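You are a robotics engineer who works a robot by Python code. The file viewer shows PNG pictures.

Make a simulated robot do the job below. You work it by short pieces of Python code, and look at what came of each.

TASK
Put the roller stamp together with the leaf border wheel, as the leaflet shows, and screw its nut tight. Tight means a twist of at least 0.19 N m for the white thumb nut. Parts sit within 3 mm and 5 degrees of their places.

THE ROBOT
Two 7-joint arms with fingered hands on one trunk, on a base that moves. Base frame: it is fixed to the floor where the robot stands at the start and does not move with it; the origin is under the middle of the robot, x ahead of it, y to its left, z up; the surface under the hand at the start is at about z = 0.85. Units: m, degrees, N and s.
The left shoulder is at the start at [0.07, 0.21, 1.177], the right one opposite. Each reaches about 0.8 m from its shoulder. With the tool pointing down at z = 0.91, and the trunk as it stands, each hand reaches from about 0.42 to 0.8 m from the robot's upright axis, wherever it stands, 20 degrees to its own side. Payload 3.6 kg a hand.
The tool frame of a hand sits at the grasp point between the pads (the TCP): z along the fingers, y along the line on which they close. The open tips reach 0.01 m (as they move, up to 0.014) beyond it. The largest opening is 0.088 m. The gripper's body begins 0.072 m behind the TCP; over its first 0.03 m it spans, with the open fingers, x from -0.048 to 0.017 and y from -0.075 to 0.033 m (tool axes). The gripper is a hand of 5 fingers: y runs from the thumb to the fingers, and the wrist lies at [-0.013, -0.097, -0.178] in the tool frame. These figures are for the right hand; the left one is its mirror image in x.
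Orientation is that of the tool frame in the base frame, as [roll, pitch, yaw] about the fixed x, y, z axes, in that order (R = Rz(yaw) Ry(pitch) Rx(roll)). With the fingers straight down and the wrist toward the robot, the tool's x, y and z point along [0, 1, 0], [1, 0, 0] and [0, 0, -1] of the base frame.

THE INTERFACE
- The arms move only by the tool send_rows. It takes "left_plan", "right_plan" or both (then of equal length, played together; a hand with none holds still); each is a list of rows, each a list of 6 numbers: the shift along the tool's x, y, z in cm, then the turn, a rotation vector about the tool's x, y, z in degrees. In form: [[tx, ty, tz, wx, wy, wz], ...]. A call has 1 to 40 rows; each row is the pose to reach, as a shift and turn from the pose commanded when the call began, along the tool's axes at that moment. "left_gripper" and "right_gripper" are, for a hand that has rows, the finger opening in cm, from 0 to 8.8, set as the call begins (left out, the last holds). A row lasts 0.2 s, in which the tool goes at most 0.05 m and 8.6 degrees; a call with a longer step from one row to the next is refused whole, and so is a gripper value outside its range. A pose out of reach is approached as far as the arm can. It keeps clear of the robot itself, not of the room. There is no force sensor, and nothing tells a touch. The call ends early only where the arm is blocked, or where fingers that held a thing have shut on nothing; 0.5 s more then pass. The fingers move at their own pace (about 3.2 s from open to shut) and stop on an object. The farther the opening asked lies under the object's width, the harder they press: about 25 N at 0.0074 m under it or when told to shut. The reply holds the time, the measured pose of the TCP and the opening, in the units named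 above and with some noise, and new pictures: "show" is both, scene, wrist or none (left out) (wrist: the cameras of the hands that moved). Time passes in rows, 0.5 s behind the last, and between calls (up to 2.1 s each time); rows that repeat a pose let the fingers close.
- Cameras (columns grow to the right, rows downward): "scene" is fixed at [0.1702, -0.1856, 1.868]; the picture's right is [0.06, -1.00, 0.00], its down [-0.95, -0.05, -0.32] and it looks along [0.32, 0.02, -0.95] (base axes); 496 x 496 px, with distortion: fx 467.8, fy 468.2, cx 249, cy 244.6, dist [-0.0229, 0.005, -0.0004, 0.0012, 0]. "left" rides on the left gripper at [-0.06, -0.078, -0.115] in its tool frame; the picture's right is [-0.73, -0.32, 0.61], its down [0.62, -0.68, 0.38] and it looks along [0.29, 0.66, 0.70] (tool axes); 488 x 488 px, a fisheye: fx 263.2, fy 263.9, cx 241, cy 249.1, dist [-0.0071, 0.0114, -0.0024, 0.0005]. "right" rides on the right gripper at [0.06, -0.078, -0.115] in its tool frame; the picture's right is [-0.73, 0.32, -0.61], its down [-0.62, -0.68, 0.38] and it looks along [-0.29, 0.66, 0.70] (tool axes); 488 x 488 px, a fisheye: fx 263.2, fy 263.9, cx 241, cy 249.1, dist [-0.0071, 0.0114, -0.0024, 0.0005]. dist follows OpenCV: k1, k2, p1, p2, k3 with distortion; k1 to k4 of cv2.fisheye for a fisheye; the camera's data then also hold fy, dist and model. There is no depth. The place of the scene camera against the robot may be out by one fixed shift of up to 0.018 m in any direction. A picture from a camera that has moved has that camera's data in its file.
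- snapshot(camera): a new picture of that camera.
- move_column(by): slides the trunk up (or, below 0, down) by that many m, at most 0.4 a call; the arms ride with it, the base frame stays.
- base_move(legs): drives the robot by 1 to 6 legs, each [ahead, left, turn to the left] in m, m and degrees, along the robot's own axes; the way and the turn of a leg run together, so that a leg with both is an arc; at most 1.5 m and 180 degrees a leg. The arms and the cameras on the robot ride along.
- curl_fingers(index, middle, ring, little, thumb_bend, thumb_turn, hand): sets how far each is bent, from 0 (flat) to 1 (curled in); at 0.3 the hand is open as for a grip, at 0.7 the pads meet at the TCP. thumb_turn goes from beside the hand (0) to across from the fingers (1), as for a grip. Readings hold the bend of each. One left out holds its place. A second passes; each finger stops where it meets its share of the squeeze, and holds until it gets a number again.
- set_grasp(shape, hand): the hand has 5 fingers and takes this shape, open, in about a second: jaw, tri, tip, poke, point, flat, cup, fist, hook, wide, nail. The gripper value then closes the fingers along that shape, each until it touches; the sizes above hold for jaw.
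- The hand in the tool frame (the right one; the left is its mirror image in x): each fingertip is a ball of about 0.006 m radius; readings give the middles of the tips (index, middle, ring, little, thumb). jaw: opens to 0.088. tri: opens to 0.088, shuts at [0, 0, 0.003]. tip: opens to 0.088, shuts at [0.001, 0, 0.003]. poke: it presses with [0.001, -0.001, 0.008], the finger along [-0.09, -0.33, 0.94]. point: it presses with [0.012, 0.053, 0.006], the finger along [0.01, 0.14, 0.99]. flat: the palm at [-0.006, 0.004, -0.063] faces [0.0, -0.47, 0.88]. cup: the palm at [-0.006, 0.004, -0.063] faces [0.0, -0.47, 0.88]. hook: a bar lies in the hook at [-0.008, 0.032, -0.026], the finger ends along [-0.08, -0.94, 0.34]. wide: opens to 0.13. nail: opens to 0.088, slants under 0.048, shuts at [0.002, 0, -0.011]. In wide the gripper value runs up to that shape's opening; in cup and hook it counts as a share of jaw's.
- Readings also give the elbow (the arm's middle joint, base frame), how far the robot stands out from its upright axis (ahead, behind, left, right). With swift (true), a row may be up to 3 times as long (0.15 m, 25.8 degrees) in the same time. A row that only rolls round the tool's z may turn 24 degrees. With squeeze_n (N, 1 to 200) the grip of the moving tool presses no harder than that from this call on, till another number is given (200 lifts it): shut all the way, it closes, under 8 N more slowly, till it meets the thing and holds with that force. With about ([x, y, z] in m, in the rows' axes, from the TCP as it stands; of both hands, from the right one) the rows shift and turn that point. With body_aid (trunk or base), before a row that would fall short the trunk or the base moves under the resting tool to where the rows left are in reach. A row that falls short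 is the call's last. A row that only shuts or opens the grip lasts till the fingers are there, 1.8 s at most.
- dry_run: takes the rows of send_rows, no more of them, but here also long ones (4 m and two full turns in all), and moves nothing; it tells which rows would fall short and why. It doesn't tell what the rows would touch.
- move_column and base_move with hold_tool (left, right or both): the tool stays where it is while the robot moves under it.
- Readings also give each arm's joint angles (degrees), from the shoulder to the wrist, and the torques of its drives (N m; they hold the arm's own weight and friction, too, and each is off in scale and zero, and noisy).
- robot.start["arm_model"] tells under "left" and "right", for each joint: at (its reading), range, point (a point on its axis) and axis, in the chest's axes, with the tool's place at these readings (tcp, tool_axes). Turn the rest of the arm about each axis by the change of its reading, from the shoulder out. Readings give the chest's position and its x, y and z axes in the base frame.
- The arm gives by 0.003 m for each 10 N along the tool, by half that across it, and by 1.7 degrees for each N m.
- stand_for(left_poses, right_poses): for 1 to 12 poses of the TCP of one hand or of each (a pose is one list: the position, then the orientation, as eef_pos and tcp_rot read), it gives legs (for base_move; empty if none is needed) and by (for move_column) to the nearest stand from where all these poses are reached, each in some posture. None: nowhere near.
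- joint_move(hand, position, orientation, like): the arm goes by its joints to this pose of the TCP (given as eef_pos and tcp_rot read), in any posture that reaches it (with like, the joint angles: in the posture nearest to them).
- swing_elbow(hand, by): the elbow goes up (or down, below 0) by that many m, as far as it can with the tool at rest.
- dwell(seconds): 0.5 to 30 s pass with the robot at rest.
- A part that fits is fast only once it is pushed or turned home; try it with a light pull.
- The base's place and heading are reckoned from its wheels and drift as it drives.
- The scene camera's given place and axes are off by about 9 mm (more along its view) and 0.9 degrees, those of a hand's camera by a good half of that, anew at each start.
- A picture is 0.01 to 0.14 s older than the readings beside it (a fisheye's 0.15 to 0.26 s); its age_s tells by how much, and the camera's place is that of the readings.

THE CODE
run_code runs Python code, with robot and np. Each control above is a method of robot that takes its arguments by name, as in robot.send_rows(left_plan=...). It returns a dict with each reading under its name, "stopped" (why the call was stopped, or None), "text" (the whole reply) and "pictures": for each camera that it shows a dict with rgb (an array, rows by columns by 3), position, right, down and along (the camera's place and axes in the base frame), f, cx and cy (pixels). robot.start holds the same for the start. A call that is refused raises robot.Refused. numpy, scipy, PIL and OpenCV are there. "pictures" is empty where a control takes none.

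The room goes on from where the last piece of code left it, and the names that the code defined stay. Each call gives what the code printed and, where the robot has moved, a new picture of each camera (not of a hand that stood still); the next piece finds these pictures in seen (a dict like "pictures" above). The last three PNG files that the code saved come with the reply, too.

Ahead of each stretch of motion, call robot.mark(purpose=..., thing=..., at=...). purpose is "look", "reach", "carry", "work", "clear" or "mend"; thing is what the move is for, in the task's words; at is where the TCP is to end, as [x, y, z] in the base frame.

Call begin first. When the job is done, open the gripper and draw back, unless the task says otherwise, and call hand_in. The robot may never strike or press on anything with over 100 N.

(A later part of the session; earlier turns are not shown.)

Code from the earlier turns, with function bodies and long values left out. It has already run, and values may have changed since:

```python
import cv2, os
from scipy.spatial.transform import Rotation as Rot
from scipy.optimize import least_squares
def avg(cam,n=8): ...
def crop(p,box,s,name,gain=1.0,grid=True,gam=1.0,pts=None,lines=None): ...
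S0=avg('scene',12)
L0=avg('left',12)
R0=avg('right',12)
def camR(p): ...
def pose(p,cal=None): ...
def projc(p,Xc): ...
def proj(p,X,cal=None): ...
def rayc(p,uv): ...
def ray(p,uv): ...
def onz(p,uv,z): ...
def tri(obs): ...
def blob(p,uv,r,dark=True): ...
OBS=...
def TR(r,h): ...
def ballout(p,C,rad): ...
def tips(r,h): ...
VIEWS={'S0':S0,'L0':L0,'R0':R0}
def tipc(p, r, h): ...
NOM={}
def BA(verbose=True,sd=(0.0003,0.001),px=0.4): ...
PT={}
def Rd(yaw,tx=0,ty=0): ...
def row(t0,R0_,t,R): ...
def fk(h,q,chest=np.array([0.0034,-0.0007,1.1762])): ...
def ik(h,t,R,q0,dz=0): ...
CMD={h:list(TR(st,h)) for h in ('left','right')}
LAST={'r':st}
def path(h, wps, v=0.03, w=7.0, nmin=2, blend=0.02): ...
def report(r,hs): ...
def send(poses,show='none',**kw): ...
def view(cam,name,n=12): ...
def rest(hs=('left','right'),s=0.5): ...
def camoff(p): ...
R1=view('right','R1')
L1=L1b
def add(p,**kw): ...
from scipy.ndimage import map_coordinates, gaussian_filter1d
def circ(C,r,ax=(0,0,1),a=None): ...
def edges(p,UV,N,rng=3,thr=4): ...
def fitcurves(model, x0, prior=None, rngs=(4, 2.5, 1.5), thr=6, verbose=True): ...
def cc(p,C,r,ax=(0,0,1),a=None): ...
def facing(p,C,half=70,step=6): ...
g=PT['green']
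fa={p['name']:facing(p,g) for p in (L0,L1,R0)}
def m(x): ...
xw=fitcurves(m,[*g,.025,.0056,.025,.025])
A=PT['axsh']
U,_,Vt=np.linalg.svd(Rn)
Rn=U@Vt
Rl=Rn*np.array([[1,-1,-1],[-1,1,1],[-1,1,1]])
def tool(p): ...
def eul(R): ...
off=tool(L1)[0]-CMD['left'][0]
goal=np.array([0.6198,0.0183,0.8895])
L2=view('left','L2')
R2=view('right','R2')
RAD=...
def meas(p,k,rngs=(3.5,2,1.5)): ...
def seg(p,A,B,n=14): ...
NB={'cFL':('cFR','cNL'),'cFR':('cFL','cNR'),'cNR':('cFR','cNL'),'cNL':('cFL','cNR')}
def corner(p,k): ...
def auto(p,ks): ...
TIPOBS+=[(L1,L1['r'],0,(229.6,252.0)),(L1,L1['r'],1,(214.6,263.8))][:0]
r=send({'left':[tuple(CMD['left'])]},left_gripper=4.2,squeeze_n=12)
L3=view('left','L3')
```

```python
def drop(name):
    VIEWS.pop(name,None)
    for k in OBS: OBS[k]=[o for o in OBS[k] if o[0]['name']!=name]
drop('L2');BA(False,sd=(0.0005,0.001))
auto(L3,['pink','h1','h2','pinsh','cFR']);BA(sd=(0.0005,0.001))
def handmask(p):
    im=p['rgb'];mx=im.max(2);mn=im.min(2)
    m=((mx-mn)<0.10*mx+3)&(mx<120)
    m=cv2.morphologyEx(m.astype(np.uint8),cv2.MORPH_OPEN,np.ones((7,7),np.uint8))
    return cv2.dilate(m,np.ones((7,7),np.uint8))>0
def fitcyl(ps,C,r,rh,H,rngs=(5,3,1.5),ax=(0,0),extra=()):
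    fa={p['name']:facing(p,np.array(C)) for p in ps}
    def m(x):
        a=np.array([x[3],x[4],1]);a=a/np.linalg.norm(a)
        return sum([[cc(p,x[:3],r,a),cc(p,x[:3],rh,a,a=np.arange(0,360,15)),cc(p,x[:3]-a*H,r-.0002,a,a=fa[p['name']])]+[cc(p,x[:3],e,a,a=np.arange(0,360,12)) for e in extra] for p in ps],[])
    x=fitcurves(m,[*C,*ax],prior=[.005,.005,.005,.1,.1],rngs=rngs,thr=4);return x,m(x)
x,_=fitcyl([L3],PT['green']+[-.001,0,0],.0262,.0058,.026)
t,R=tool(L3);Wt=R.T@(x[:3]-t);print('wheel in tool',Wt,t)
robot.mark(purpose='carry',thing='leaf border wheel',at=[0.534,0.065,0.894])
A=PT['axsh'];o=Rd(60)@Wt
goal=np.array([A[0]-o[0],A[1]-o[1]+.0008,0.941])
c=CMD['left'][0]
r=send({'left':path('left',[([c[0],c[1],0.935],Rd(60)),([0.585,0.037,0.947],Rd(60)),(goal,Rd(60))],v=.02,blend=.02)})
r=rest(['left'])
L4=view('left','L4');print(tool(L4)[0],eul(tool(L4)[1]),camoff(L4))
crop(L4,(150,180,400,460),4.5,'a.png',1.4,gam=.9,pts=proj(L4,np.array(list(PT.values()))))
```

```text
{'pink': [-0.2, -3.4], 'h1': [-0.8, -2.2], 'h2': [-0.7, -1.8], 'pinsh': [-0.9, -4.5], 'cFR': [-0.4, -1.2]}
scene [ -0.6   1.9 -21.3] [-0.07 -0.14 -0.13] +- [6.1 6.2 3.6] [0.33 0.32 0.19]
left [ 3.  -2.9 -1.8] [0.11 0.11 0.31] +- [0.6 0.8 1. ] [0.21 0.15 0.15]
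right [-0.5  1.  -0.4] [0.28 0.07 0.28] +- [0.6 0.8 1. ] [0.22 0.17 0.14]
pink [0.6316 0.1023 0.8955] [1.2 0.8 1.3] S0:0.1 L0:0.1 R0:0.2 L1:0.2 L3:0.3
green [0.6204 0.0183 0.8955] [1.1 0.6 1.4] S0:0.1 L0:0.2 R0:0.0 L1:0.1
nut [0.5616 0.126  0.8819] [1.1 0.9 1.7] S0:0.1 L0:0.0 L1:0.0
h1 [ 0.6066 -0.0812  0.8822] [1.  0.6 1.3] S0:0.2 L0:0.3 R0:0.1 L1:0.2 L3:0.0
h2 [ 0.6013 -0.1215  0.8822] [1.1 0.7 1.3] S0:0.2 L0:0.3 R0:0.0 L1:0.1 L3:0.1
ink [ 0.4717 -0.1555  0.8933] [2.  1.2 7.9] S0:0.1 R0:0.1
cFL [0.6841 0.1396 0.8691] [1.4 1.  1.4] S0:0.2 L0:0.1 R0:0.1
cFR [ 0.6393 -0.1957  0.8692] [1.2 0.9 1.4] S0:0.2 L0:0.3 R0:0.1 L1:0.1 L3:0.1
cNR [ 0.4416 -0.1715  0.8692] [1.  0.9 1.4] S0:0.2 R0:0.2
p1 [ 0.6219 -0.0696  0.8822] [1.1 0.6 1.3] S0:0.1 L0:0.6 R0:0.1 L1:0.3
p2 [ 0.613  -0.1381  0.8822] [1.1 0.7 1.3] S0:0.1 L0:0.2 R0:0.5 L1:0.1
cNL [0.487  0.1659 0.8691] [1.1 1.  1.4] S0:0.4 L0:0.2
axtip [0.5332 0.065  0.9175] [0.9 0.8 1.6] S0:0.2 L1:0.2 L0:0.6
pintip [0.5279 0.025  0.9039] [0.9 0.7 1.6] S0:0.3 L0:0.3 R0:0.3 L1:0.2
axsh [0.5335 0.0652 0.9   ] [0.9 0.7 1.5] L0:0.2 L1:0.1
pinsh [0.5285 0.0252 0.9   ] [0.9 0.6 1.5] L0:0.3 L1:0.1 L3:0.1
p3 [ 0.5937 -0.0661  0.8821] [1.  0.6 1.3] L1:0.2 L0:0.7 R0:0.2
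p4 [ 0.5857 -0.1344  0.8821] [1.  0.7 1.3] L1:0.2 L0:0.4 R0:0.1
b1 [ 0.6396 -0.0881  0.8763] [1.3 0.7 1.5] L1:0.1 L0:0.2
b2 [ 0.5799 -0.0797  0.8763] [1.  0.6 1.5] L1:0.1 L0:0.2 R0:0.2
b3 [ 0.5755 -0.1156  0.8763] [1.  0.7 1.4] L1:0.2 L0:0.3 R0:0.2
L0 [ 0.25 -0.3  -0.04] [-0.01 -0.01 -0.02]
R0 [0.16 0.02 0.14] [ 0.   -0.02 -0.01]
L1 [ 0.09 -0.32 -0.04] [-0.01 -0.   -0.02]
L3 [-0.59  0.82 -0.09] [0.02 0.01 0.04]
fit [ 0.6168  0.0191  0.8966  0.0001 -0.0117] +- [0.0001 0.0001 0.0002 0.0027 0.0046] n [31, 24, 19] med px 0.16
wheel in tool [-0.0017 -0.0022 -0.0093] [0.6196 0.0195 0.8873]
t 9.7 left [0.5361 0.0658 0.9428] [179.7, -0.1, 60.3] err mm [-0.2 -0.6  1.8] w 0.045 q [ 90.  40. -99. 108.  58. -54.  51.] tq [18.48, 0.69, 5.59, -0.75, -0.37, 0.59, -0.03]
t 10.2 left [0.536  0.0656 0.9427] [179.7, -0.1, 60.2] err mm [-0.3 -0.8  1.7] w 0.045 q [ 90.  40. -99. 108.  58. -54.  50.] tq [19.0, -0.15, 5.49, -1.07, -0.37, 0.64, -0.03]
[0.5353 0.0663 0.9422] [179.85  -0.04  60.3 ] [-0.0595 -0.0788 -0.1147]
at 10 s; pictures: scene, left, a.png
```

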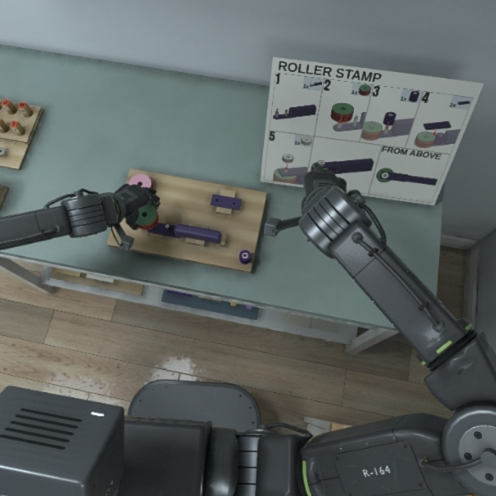

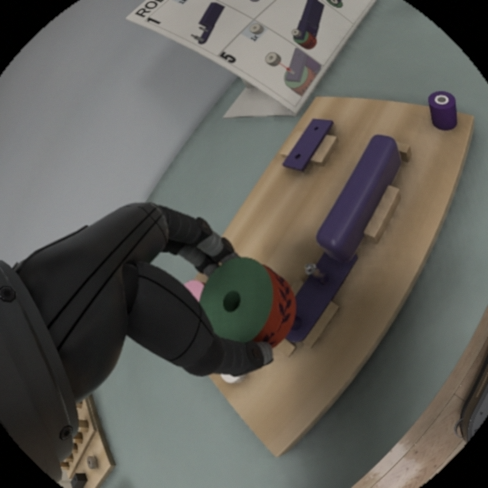

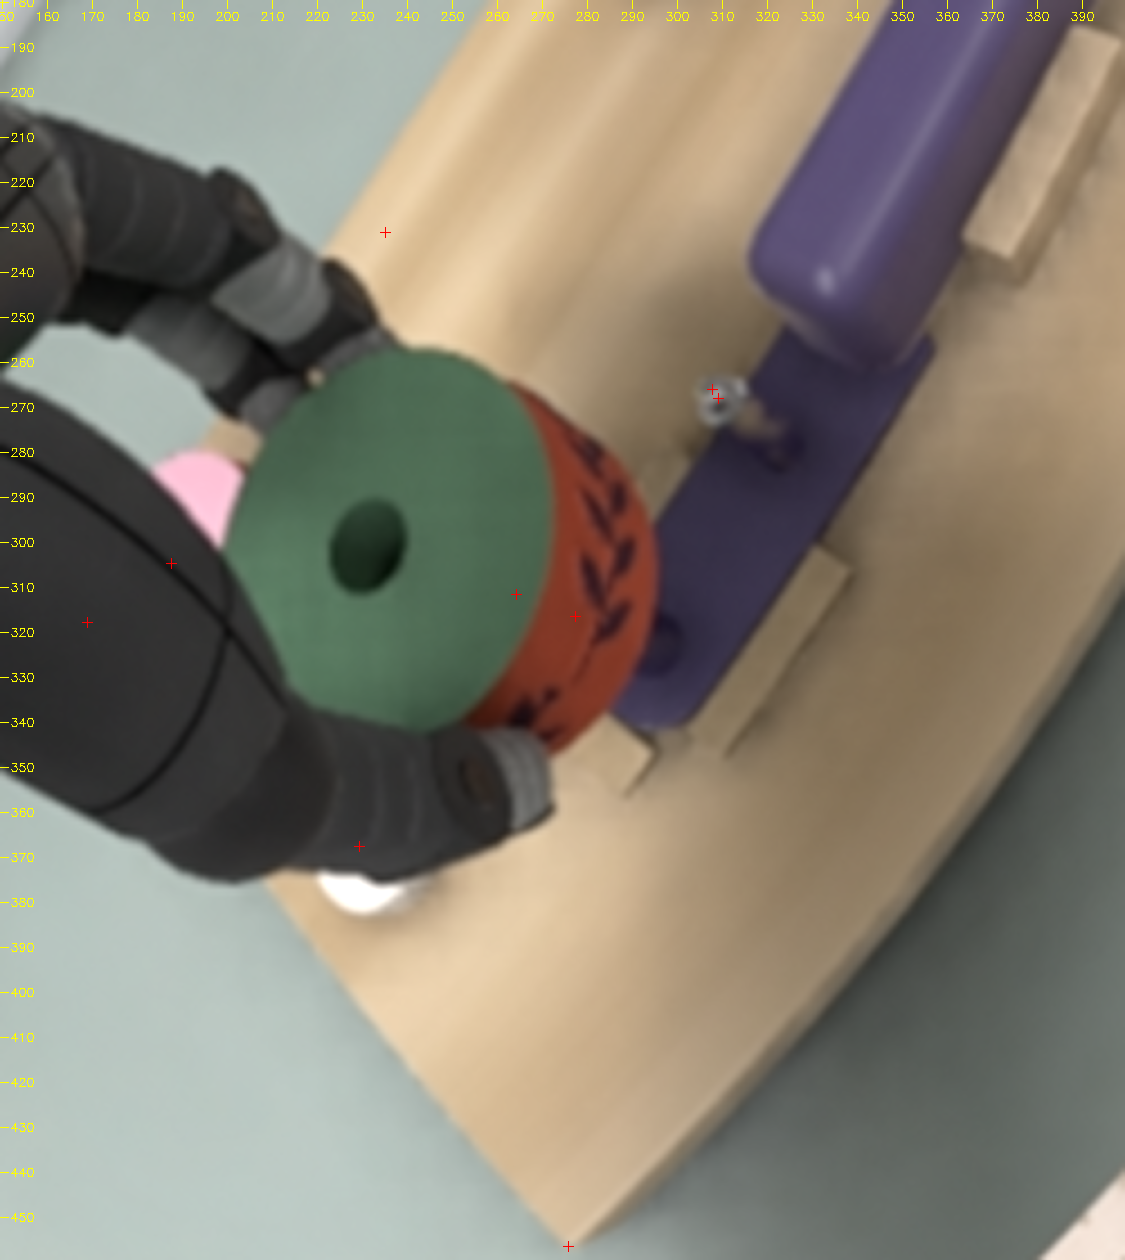

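```python
add(L4,ink=blob(L4,(441,99.5),3));BA(False,sd=(0.0006,0.001))
auto(L4,['h1','h2','cFR','cNR','cNL','ink'])
auto(S0,['cFL','cFR','green','pink','nut']);auto(L0,['cFL','cFR','cNL','green','pink','nut','h1']);auto(R0,['cFR','cNR','green','pink','ink'])
BA(sd=(0.0006,0.001))
S4=view('scene','S4')
t,R=tool(L4)
x,cs=fitcyl([L4],t+R@Wt,.0262,.0058,.026);print(R.T@(x[:3]-t),t)
A=PT['axsh'];B=PT['pinsh']
crop(L4,(190,240,350,360),8,'a.png',1.7,gam=.8,lines=[proj(L4,c[1]) for c in cs]+[proj(L4,circ([A[0],A[1],.8745],.006)),proj(L4,circ([B[0],B[1],.8745],.004)),proj(L4,circ(B,.004))])
crop(S4,(115,185,185,255),14,'b.png',1.7,gam=.8,lines=[proj(S4,circ(x[:3],.0262)),proj(S4,circ(x[:3],.006))])
q0=np.array(LAST['r']['right_joint angles'])
for yaw in (100,115,130):
  for g in ([100,45,-110,115,55,-50,60],[130,45,-135,115,55,-50,60]):
    q1,e=ik('right',np.array([.471,-.156,.96]),Rd(yaw),np.array(g,float));print(yaw,np.round(q1),e,fk('right',q1)[2][3])
for s in np.linspace(0,1,9):
    a,b,c=fk('right',q0+(q1-q0)*s);print(a,eul(b),c[3])
```

```text
{'h1': [-0.4, 0.1], 'h2': [-0.3, 0.1], 'cFR': [-0.4, 0.2], 'cNR': [-0.3, 1.5], 'cNL': [-0.6, 0.8], 'ink': [-0.2, -0.1]}
{'cFL': [-0.2, 0.1], 'cFR': [0.3, -0.0], 'green': [0.1, -0.0], 'pink': [0.1, 0.0], 'nut': [-0.1, -0.0]}
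{'cFL': [-0.4, 0.2], 'cFR': [0.0, -0.3], 'cNL': [-0.2, 0.3], 'green': [0.1, -0.2], 'pink': [0.0, -0.1], 'nut': [-0.1, -0.0], 'h1': [0.3, -0.2]}
{'cFR': [0.4, 0.1], 'cNR': [0.6, 0.6], 'green': [0.0, -0.0], 'pink': [-0.0, -0.0], 'ink': [0.1, -0.0]}
scene [ -0.8   1.7 -22.9] [-0.09 -0.12 -0.12] +- [5.8 6.  3.6] [0.32 0.31 0.18]
left [ 2.6 -3.1 -1.6] [0.03 0.22 0.26] +- [0.6 0.7 1. ] [0.17 0.15 0.15]
right [-0.5  0.9 -0.4] [0.24 0.07 0.28] +- [0.6 0.8 1. ] [0.22 0.17 0.14]
pink [0.6316 0.1023 0.8953] [1.2 0.8 1.3] L1:0.3 L3:0.3 S0:0.0 L0:0.0 R0:0.1
green [0.6204 0.0183 0.8953] [1.1 0.6 1.3] L1:0.1 S0:0.1 L0:0.2 R0:0.1
nut [0.5616 0.1262 0.8817] [1.1 0.9 1.6] L1:0.0 S0:0.1 L0:0.1
h1 [ 0.6066 -0.0813  0.8821] [1.  0.6 1.2] S0:0.2 R0:0.1 L1:0.1 L3:0.1 L4:0.1 L0:0.3
h2 [ 0.6013 -0.1215  0.8821] [1.1 0.7 1.2] S0:0.1 L0:0.3 R0:0.1 L1:0.1 L3:0.1 L4:0.1
ink [ 0.471  -0.1557  0.8957] [0.9 0.8 1.4] S0:0.1 L4:0.0 R0:0.1
cFL [0.6846 0.1405 0.8681] [1.4 0.9 1.4] R0:0.1 S0:0.1 L0:0.1
cFR [ 0.6401 -0.1968  0.8681] [1.3 0.9 1.3] L1:0.1 L3:0.2 L4:0.2 S0:0.1 L0:0.2 R0:0.3
cNR [ 0.4415 -0.1718  0.868 ] [0.9 0.9 1.4] S0:0.3 L4:0.3 R0:0.5
p1 [ 0.6219 -0.0695  0.8821] [1.1 0.6 1.2] S0:0.1 L0:0.6 R0:0.1 L1:0.3
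p2 [ 0.6131 -0.1382  0.8821] [1.1 0.7 1.2] S0:0.2 L0:0.2 R0:0.5 L1:0.1
cNL [0.4866 0.1667 0.8681] [1.  1.  1.4] S0:0.2 L4:0.1 L0:0.1
axtip [0.5332 0.0651 0.9174] [0.9 0.7 1.6] S0:0.2 L1:0.3 L0:0.6
pintip [0.5279 0.025  0.9038] [0.9 0.6 1.6] S0:0.2 L0:0.4 R0:0.3 L1:0.2
axsh [0.5335 0.0653 0.8999] [0.9 0.7 1.5] L0:0.2 L1:0.1
pinsh [0.5285 0.0252 0.8999] [0.9 0.6 1.5] L0:0.3 L1:0.1 L3:0.1
p3 [ 0.5938 -0.0661  0.8821] [1.  0.6 1.3] L1:0.2 L0:0.8 R0:0.2
p4 [ 0.5858 -0.1345  0.8821] [1.1 0.7 1.2] L1:0.2 L0:0.3 R0:0.1
b1 [ 0.6395 -0.088   0.8764] [1.3 0.7 1.4] L1:0.1 L0:0.2
b2 [ 0.5799 -0.0797  0.8764] [1.  0.6 1.4] L1:0.1 L0:0.2 R0:0.1
b3 [ 0.5755 -0.1156  0.8763] [1.  0.7 1.4] L1:0.2 L0:0.3 R0:0.2
L0 [ 0.37 -0.1  -0.03] [ 0.01 -0.01 -0.02]
R0 [0.24 0.08 0.18] [ 0.   -0.02 -0.01]
L1 [ 0.04 -0.29 -0.06] [-0.01 -0.   -0.02]
L3 [-0.77  0.85 -0.15] [0.02 0.01 0.04]
L4 [ 0.   -0.35  0.02] [-0.02  0.01  0.01]
fit [ 0.5321  0.0656  0.9517 -0.002  -0.0167] +- [0.0002 0.0001 0.0002 0.0035 0.0048] n [29, 24, 17] med px 0.19
[-0.0018 -0.0026 -0.0095] [0.5353 0.0659 0.9422]
100 [ 101.   55. -111.  129.   51.  -63.   76.] 0.00026391527133026905 [ 0.2658 -0.4472  1.2047]
100 [ 119.   48. -132.  129.   51.  -53.   86.] 0.00036214179737803596 [ 0.2718 -0.4259  1.2664]
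115 [ 102.   58. -112.  127.   57.  -52.   56.] 9.645292081960265e-05 [ 0.2517 -0.4581  1.2057]
115 [ 121.   51. -135.  127.   56.  -40.   66.] 0.0001214188034637298 [ 0.2591 -0.4366  1.2676]
130 [ 103.   60. -113.  123.   70.  -43.   31.] 0.0005290026429918675 [ 0.2444 -0.4633  1.2052]
130 [ 124.   51. -139.  123.   71.  -29.   40.] 0.0006656547596169617 [ 0.2537 -0.4383  1.2741]
[ 0.4757 -0.2685  1.1664] [179.78   0.03  90.08] [ 0.1374 -0.4464  1.3633]
[ 0.4659 -0.3473  1.1524] [176.78  -6.7   81.59] [ 0.087  -0.4803  1.3247]
[ 0.4588 -0.3787  1.1135] [176.28 -15.17  78.54] [ 0.0633 -0.5041  1.2704]
[ 0.4648 -0.3599  1.0676] [176.52 -22.94  81.12] [ 0.0698 -0.5163  1.2154]
[ 0.478  -0.3024  1.0314] [175.83 -27.95  89.03] [ 0.1025 -0.5171  1.1747]
[ 0.4853 -0.2282  1.0086] [174.09 -28.38 100.74] [ 0.1508 -0.5076  1.159 ]
[ 0.4809 -0.1643  0.9915] [173.16 -23.33 113.1 ] [ 0.2008 -0.4898  1.1728]
[ 0.4718 -0.1352  0.9734] [175.02 -13.38 123.23] [ 0.2387 -0.4661  1.2138]
[ 0.471 -0.156  0.96 ] [180.   0. 130.] [ 0.2537 -0.4383  1.2741]
at 10 s; pictures: a.png, b.png
```

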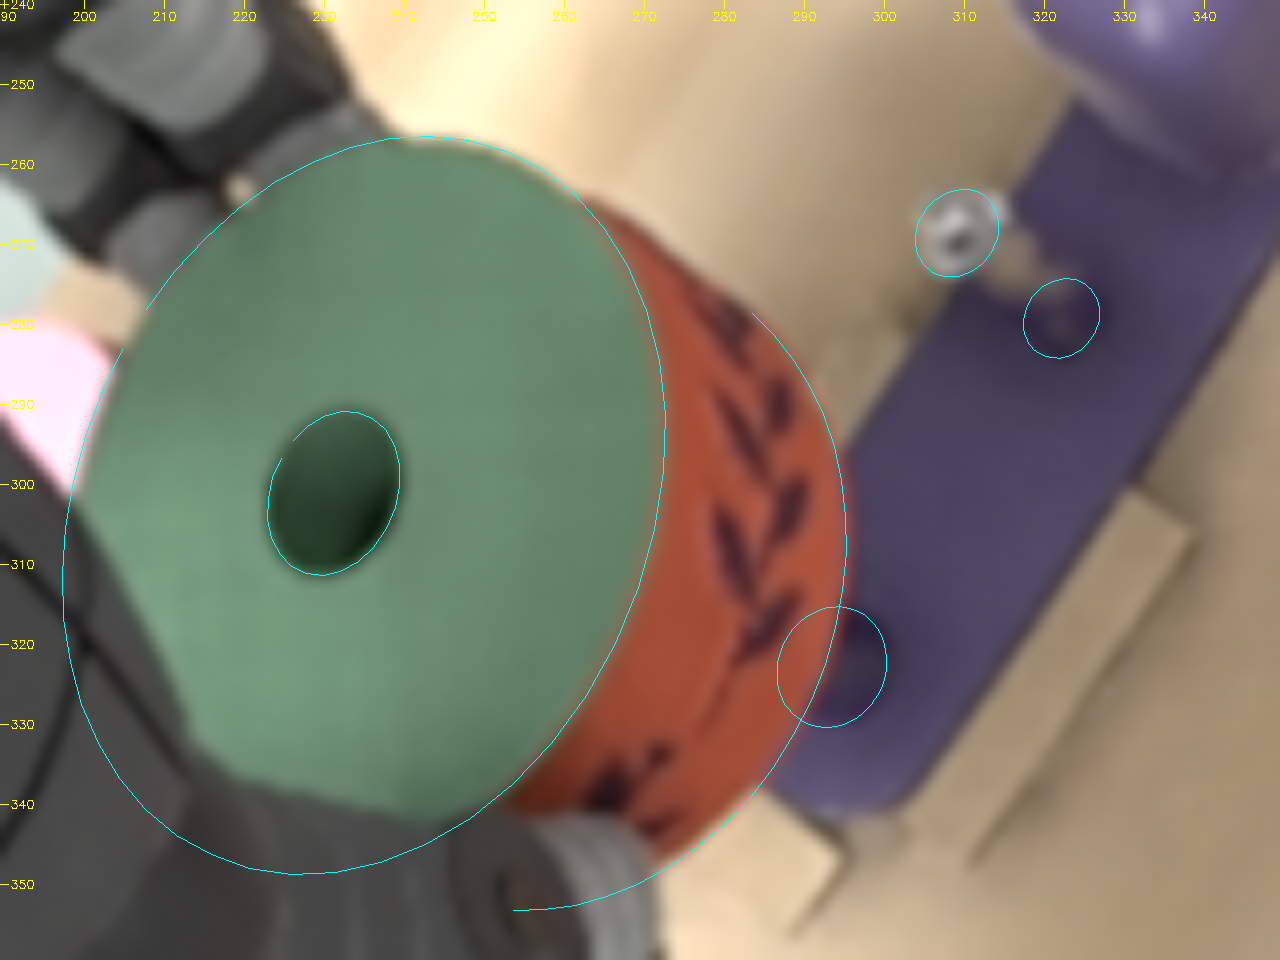

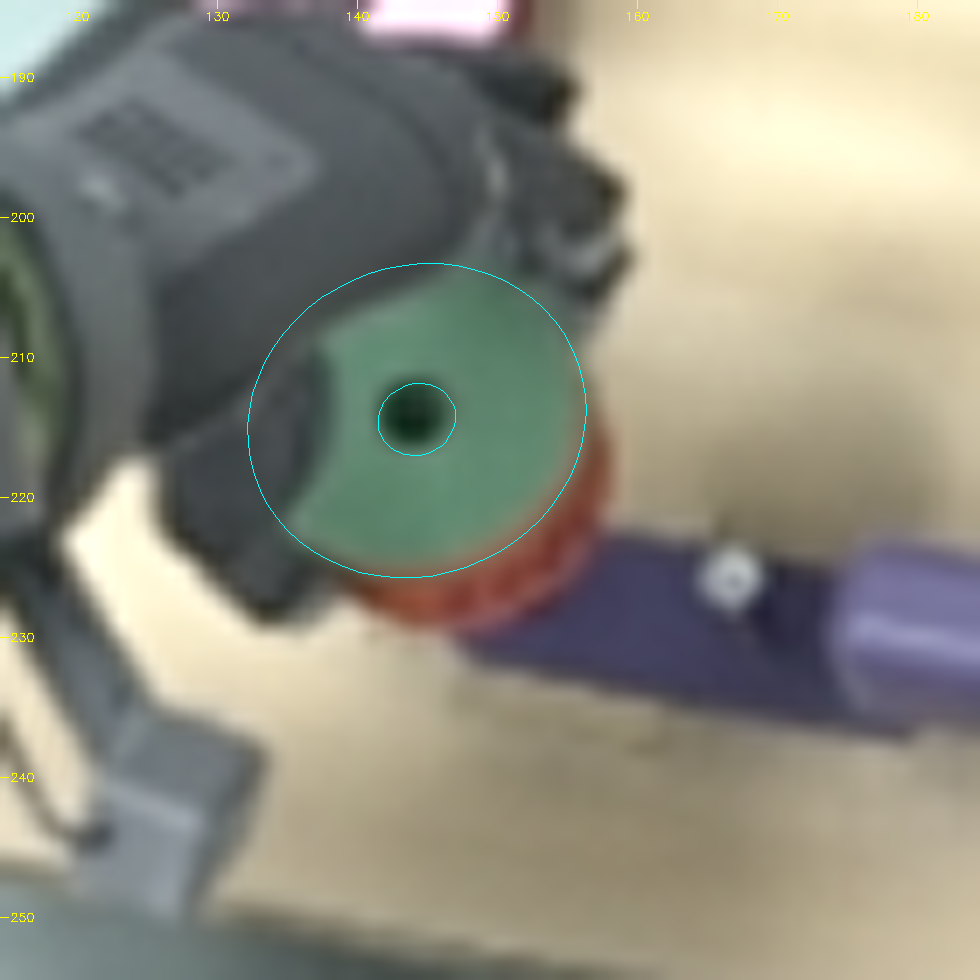

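```python
robot.mark(purpose='reach',thing='ink roller',at=[0.471,-0.156,0.96])
r=robot.set_grasp(shape='tri',hand='right')
r=robot.joint_move(hand='right',position=[0.471,-0.156,0.96],orientation=[180,0,125],like=[105,58,-116,124,64,-44,42])
CMD['right']=[np.array([0.471,-0.156,0.96]),Rd(125)]
report(r,['right']);r=rest()
R5=view('right','R5');L5=view('left','L5');S5=view('scene','S5')
print(tool(R5)[0],eul(tool(R5)[1]),tool(L5)[0],r['chest position'])
crop(R5,(0,0,488,488),2.5,'a.png',1.4,grid=False,pts=proj(R5,np.array(list(PT.values()))),lines=[ballout(R5,c,.006) for c in tips(r,'right')])
def around(p,X,hw,s,name,gain=1.6,gam=.8,**kw):
    u,v=proj(p,X)[0].astype(int);n=p['rgb'].shape[0]
    return crop(p,(max(0,u-hw),max(0,v-hw),min(n,u+hw),min(n,v+hw)),s,name,gain,gam=gam,**kw)
around(R5,PT['axtip'],55,11,'b.png');
```

```text
t 15.3 right [ 0.4712 -0.1548  0.9597] [179.8, -0.1, 125.0] err mm [ 0.2  1.2 -0.3] w 0.0864 q [ 102.   60. -112.  125.   64.  -46.   41.] tq [10.6, -1.09, 6.19, -0.54, -0.11, 0.46, 0.03]
t 15.8 left [0.536  0.066  0.9428] [179.7, -0.1, 60.2] err mm [-0.3 -0.4  1.8] w 0.0449 q [ 89.  40. -98. 108.  58. -54.  50.] tq [18.74, 0.53, 5.5, -0.59, -0.44, 0.64, 0.0]
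t 15.8 right [ 0.4715 -0.1553  0.9599] [179.8, 0.0, 124.8] err mm [ 0.5  0.7 -0.1] w 0.0864 q [ 102.   60. -112.  125.   64.  -46.   41.] tq [10.12, -1.4, 6.05, -0.23, -0.18, 0.39, 0.07]
[ 0.4714 -0.1561  0.9601] [179.93  -0.05 125.01] [0.5353 0.0667 0.9423] [0.0025, -0.0007, 1.1772]
at 16 s; pictures: scene, right, a.png, b.png
```

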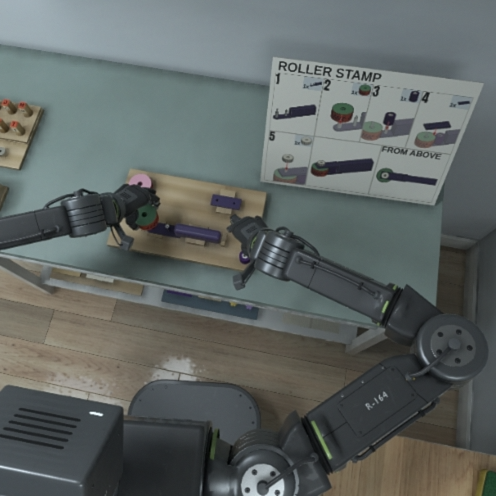

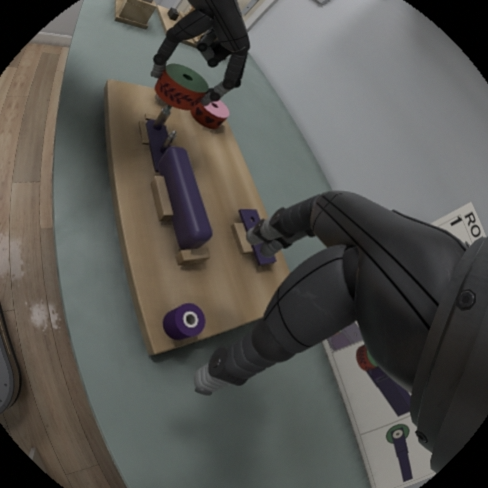

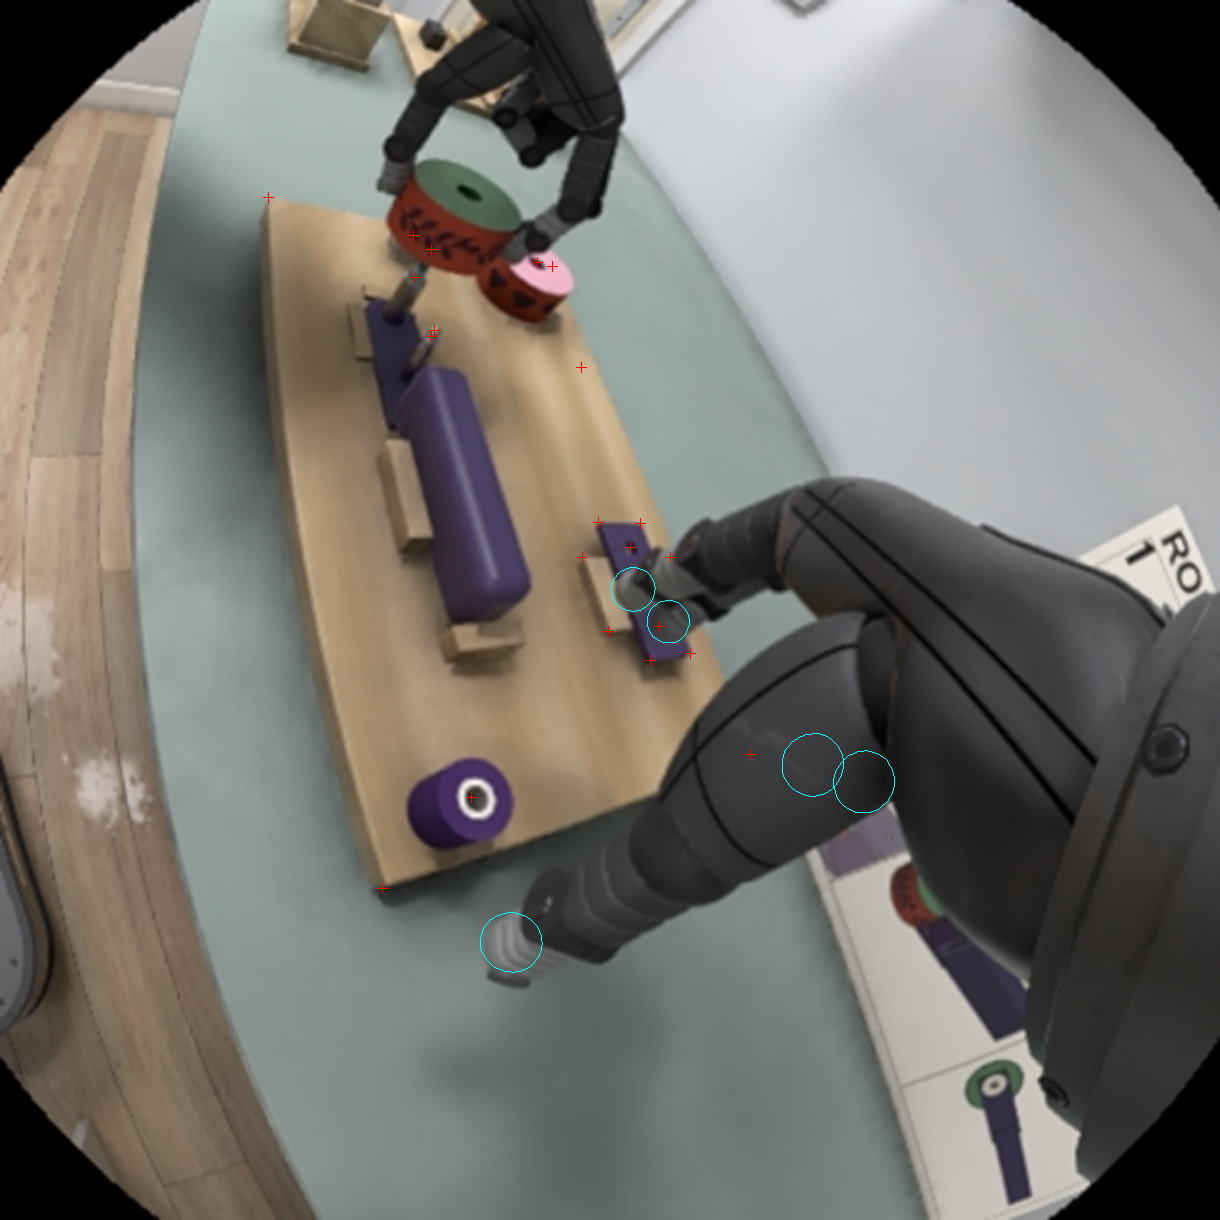

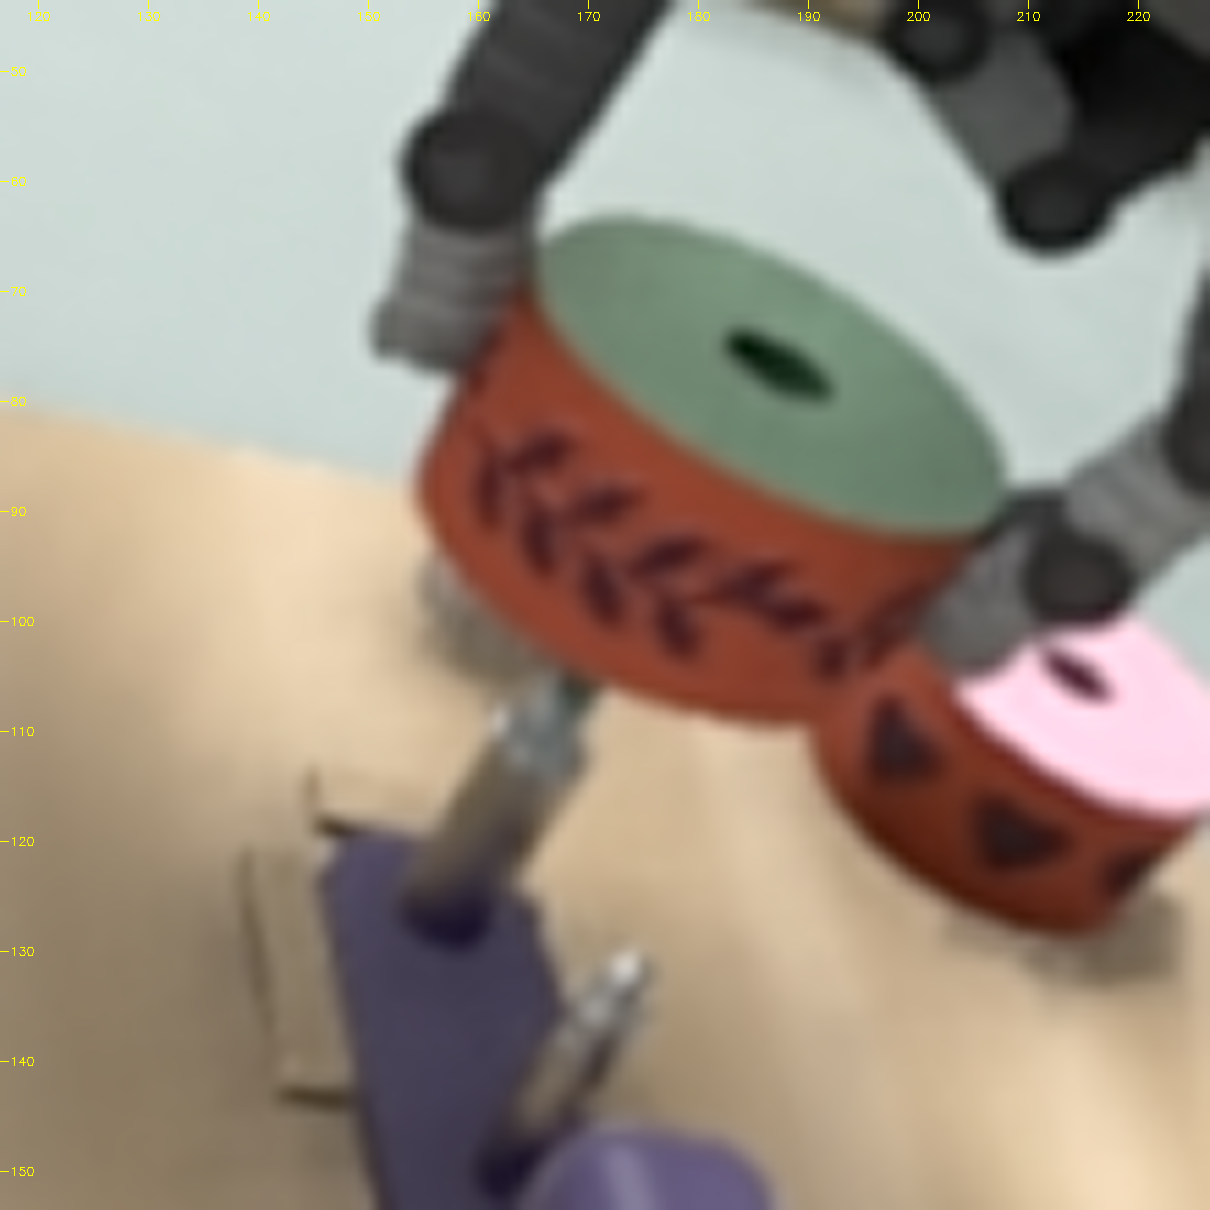

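```python
PT['w5']=x[:3].copy();RAD['w5']=[.0058]
auto(R5,['ink','cNR','cNL','h1','w5']);add(R5,pink=(214.5,105.0),w5=(187.3,76.8))
auto(L5,['h1','h2','cFR','cNR','cNL','ink','w5'])
add(S5,w5=blob(S5,(144,214.2),4),h1=blob(S5,(216.6,199.6),2.5),h2=blob(S5,(233.6,202.8),2.5))
BA(False,sd=(0.0006,0.001))
RAD['ink']=[.0038,.0069]
auto(R5,['ink','cNR','cNL','h1'])
BA(sd=(0.0006,0.001))
x,cs=fitcyl([L5,R5],PT['w5'],.0262,.0058,.026);t,R=tool(L5);Wt=R.T@(x[:3]-t);print(Wt,t)
A=PT['axsh'];B=PT['pinsh']
def cylside(p,C0,C1,r):
    o=pose(p)[0];C0=np.array(C0);C1=np.array(C1);a=(C1-C0)/np.linalg.norm(C1-C0);d=o-C0;d-=a*(d@a);D=np.linalg.norm(d);d/=D;e=np.cross(a,d)
    c=r/D;s=np.sqrt(1-c*c)
    return [seg(p,C0+r*(c*d+k*s*e),C1+r*(c*d+k*s*e),10) for k in (1,-1)]
def pinl(p):
    A=PT['axsh'];B=PT['pinsh']
    return [proj(p,c[1]) for C,r,z0,z1 in ((A,.0056,.8745,.897),(B,.0036,.8745,.897),(A,.003,.902,.9175),(B,.0018,.902,.905)) for c in cylside(p,[*C[:2],z0],[*C[:2],z1],r)]
around(R5,PT['axtip'],55,11,'b.png',lines=[proj(R5,c[1]) for c in cs[3:]]+pinl(R5));
around(R5,PT['ink'],40,11,'a.png');
```

```text
{'ink': [2.0, 0.6], 'cNR': [1.6, -0.7], 'cNL': [0.3, 0.2], 'h1': [-0.1, 0.5], 'w5': [0.8, 0.7]}
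{'h1': [-0.2, 0.3], 'h2': [-0.1, 0.3], 'cFR': [-0.3, 0.2], 'cNR': [-0.3, 0.8], 'cNL': [-0.4, 0.3], 'ink': [-0.1, 0.5], 'w5': [-0.5, 1.3]}
{'ink': [0.3, 0.2], 'cNR': [0.1, -0.2], 'cNL': [-0.1, -0.1], 'h1': [0.5, -0.3]}
scene [  0.8   1.9 -22.2] [-0.04 -0.19 -0.22] +- [5.5 5.6 3.2] [0.29 0.29 0.16]
left [ 2.5 -3.3 -1.4] [0.   0.22 0.14] +- [0.5 0.6 0.9] [0.14 0.13 0.11]
right [-0.9  1.2 -0.4] [0.35 0.15 0.3 ] +- [0.5 0.8 0.9] [0.19 0.13 0.11]
pink [0.6319 0.1024 0.8951] [1.1 0.7 1.1] L1:0.2 L3:0.3 S0:0.1 L0:0.0 R0:0.2 R5:0.3
green [0.6209 0.0183 0.8952] [1.  0.5 1.1] L1:0.1 S0:0.1 L0:0.2 R0:0.1
nut [0.5618 0.1261 0.8816] [1.  0.8 1.5] L1:0.1 S0:0.1 L0:0.1
h1 [ 0.6071 -0.0813  0.8823] [0.9 0.5 1. ] S0:0.2 R0:0.1 L1:0.1 L3:0.1 L4:0.1 L0:0.4 L5:0.0 S5:0.2 R5:0.1
h2 [ 0.6019 -0.1215  0.8823] [0.9 0.6 1. ] S0:0.1 L0:0.3 R0:0.1 L1:0.1 L3:0.1 L4:0.1 L5:0.1 S5:0.1
ink [ 0.4717 -0.1563  0.8956] [0.8 0.6 1.1] S0:0.2 L4:0.1 R0:0.3 L5:0.0 R5:0.3
cFL [0.6847 0.1405 0.8684] [1.3 0.9 1.1] R0:0.2 S0:0.1 L0:0.1
cFR [ 0.6409 -0.1967  0.8685] [1.1 0.8 1.1] L1:0.1 L3:0.2 L4:0.2 S0:0.1 L0:0.3 R0:0.2 L5:0.2
cNR [ 0.4423 -0.1716  0.8684] [0.8 0.6 1.1] S0:0.1 L4:0.1 R0:0.7 L5:0.2 R5:0.2
p1 [ 0.6224 -0.0695  0.8823] [1.  0.5 1. ] S0:0.1 L0:0.6 R0:0.1 L1:0.2
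p2 [ 0.6138 -0.1382  0.8823] [1.  0.7 1. ] S0:0.2 L0:0.2 R0:0.6 L1:0.1
cNL [0.4866 0.1664 0.8684] [0.8 0.8 1.1] S0:0.2 L4:0.1 L0:0.1 L5:0.1 R5:0.1
axtip [0.5335 0.065  0.9173] [0.8 0.7 1.5] S0:0.3 L1:0.3 L0:0.6
pintip [0.5283 0.0248 0.9038] [0.8 0.5 1.4] S0:0.3 L0:0.4 R0:0.3 L1:0.2
axsh [0.5338 0.0652 0.8998] [0.8 0.6 1.3] L0:0.2 L1:0.1
pinsh [0.5289 0.0251 0.8999] [0.8 0.5 1.3] L0:0.3 L1:0.1 L3:0.1
p3 [ 0.5943 -0.0662  0.8823] [0.9 0.5 1. ] L1:0.2 L0:0.8 R0:0.2
p4 [ 0.5864 -0.1345  0.8823] [0.9 0.6 1. ] L1:0.2 L0:0.3 R0:0.1
b1 [ 0.64   -0.088   0.8765] [1.1 0.7 1.3] L1:0.1 L0:0.2
b2 [ 0.5804 -0.0798  0.8765] [0.9 0.6 1.2] L1:0.1 L0:0.2 R0:0.1
b3 [ 0.5761 -0.1157  0.8765] [0.9 0.7 1.2] L1:0.2 L0:0.3 R0:0.3
w5 [0.5332 0.0662 0.9508] [0.9 0.6 1. ] R5:0.1 L5:0.1 S5:0.2
L0 [ 0.28 -0.05 -0.08] [ 0.01 -0.   -0.02]
R0 [0.32 0.02 0.12] [-0.   -0.03  0.01]
L1 [ 0.22 -0.21 -0.03] [-0.   -0.01 -0.02]
L3 [-0.6   0.88 -0.13] [0.02 0.01 0.04]
L4 [ 0.1  -0.3   0.05] [-0.02  0.    0.  ]
R5 [-0.42  0.15 -0.18] [ 0.01  0.01 -0.01]
L5 [ 0.02 -0.27  0.21] [-0.02  0.01 -0.  ]
fit [0.5329 0.0661 0.9509 0.011  0.0137] +- [0.0001 0.0001 0.0001 0.0027 0.003 ] n [28, 24, 17, 43, 24, 22] med px 0.18
[-0.0015 -0.0019 -0.0084] [0.5353 0.0664 0.9425]
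at 16 s; pictures: b.png, a.png
```

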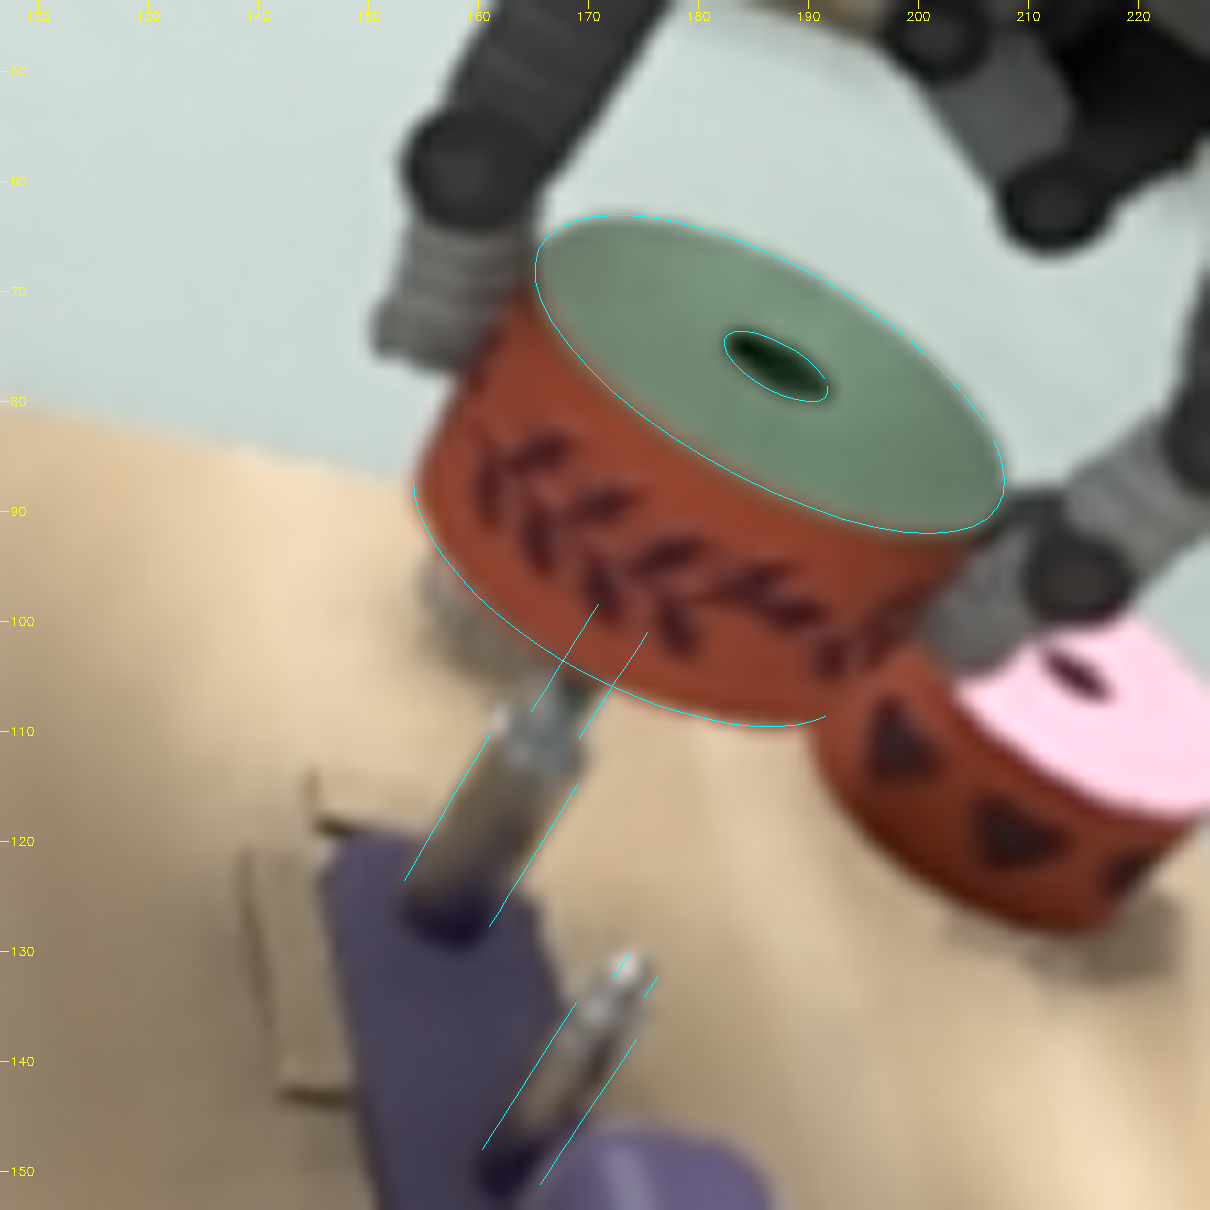

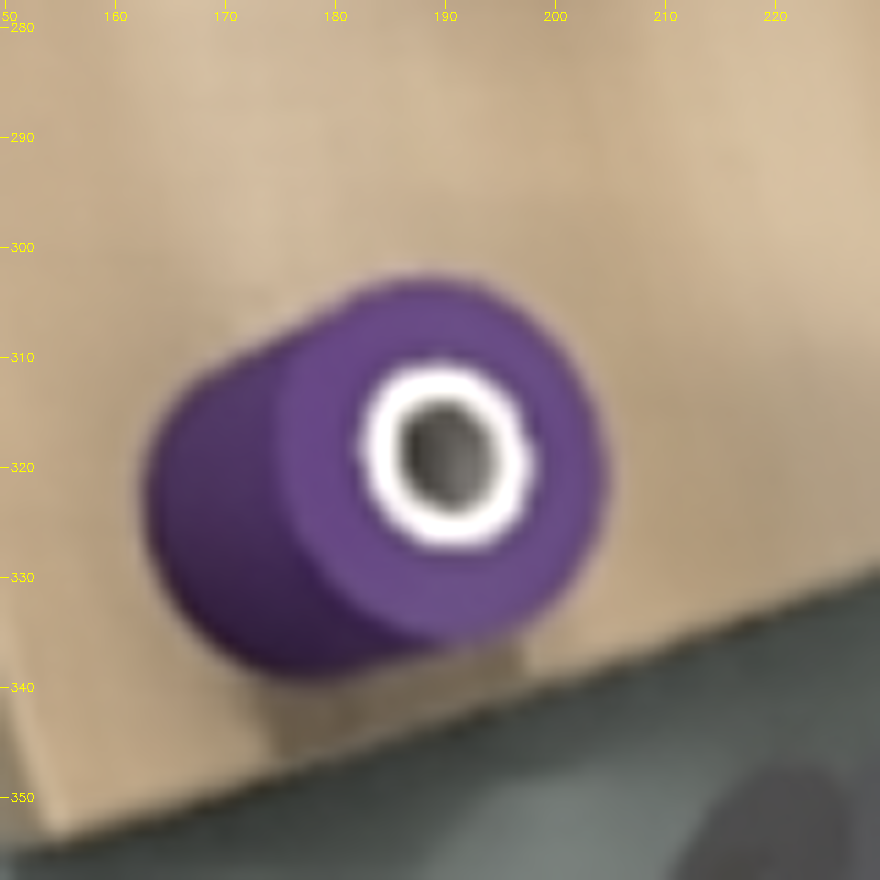

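```python
robot.mark(purpose='carry',thing='leaf border wheel',at=[0.536,0.065,0.892])
c=CMD['left'][0]+[.0007,-.0012,0]
r=send({'left':path('left',[(c+[0,0,-.006],Rd(60)),(c+[0,0,-.028],Rd(60))],v=.007,blend=.003)})
r=rest(['left'])
def loc(p,ks,verbose=True,sd=(0.0006,0.001)):
    # refine one view's pose on known still points
    for it in range(2):
        d={k:(corner(p,k) if k in NB else meas(p,k)) for k in ks}
        X=np.array([PT[k] for k in ks]);UV=np.array([d[k] for k in ks])
        def f(x):
            p['d']=x;return np.r_[(proj(p,X)-UV).ravel()/.25,x[:3]/sd[0],x[3:]/sd[1]]
        s=least_squares(f,p.get('d',np.zeros(6)),loss='cauchy',f_scale=2,x_scale=.001) if it else least_squares(f,np.zeros(6),loss='soft_l1',x_scale=.001)
        f(s.x)
    if verbose: print(p['name'],'d',np.round(s.x[:3]*1e3,2),np.round(np.degrees(s.x[3:]),2),'res',np.round(np.linalg.norm(proj(p,X)-UV,axis=1),1),'tcp',tool(p)[0])
    return d
L6=view('left','L6');R6=view('right','R6')
loc(L6,['h1','h2','cFR','cNR','cNL','ink']);loc(R6,['ink','cNR','cNL','h1'])
t,R=tool(L6);x,cs=fitcyl([L6,R6],t+R@Wt,.0262,.0058,.026);print(R.T@(x[:3]-t))
around(R6,PT['axtip'],55,9,'b.png',lines=[proj(R6,c[1]) for c in cs[3:]]);around(L6,x[:3],90,6,'a.png');
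```

```text
t 17.5 left [0.5348 0.065  0.9143] [179.7, -0.1, 60.2] err mm [-2.2 -0.2  1.3] w 0.0453 q [ 85.  39. -99. 107.  54. -53.  52.] tq [17.96, 1.07, 5.47, 0.05, -0.39, 0.64, 0.0]
t 18.0 left [0.5348 0.0651 0.9142] [179.7, -0.1, 60.2] err mm [-2.2 -0.1  1.2] w 0.0453 q [ 85.  39. -99. 107.  54. -53.  52.] tq [18.38, 0.88, 5.15, -0.33, -0.31, 0.55, -0.03]
L6 d [-1.41 -0.2  -0.56] [0.   0.07 0.06] res [0.  0.1 0.3 0.1 0.2 0.1] tcp [0.535  0.0655 0.9141]
R6 d [-0.52  0.24 -0.1 ] [ 0.01  0.02 -0.02] res [0.2 0.2 0.2 0.1] tcp [ 0.471  -0.156   0.9599]
fit [0.5327 0.0653 0.9227 0.0127 0.02  ] +- [0.0001 0.0001 0.0001 0.0027 0.0037] n [28, 24, 21, 43, 24, 22] med px 0.19
[-0.0013 -0.0018 -0.0086]
at 18 s; pictures: scene, left, b.png, a.png
```

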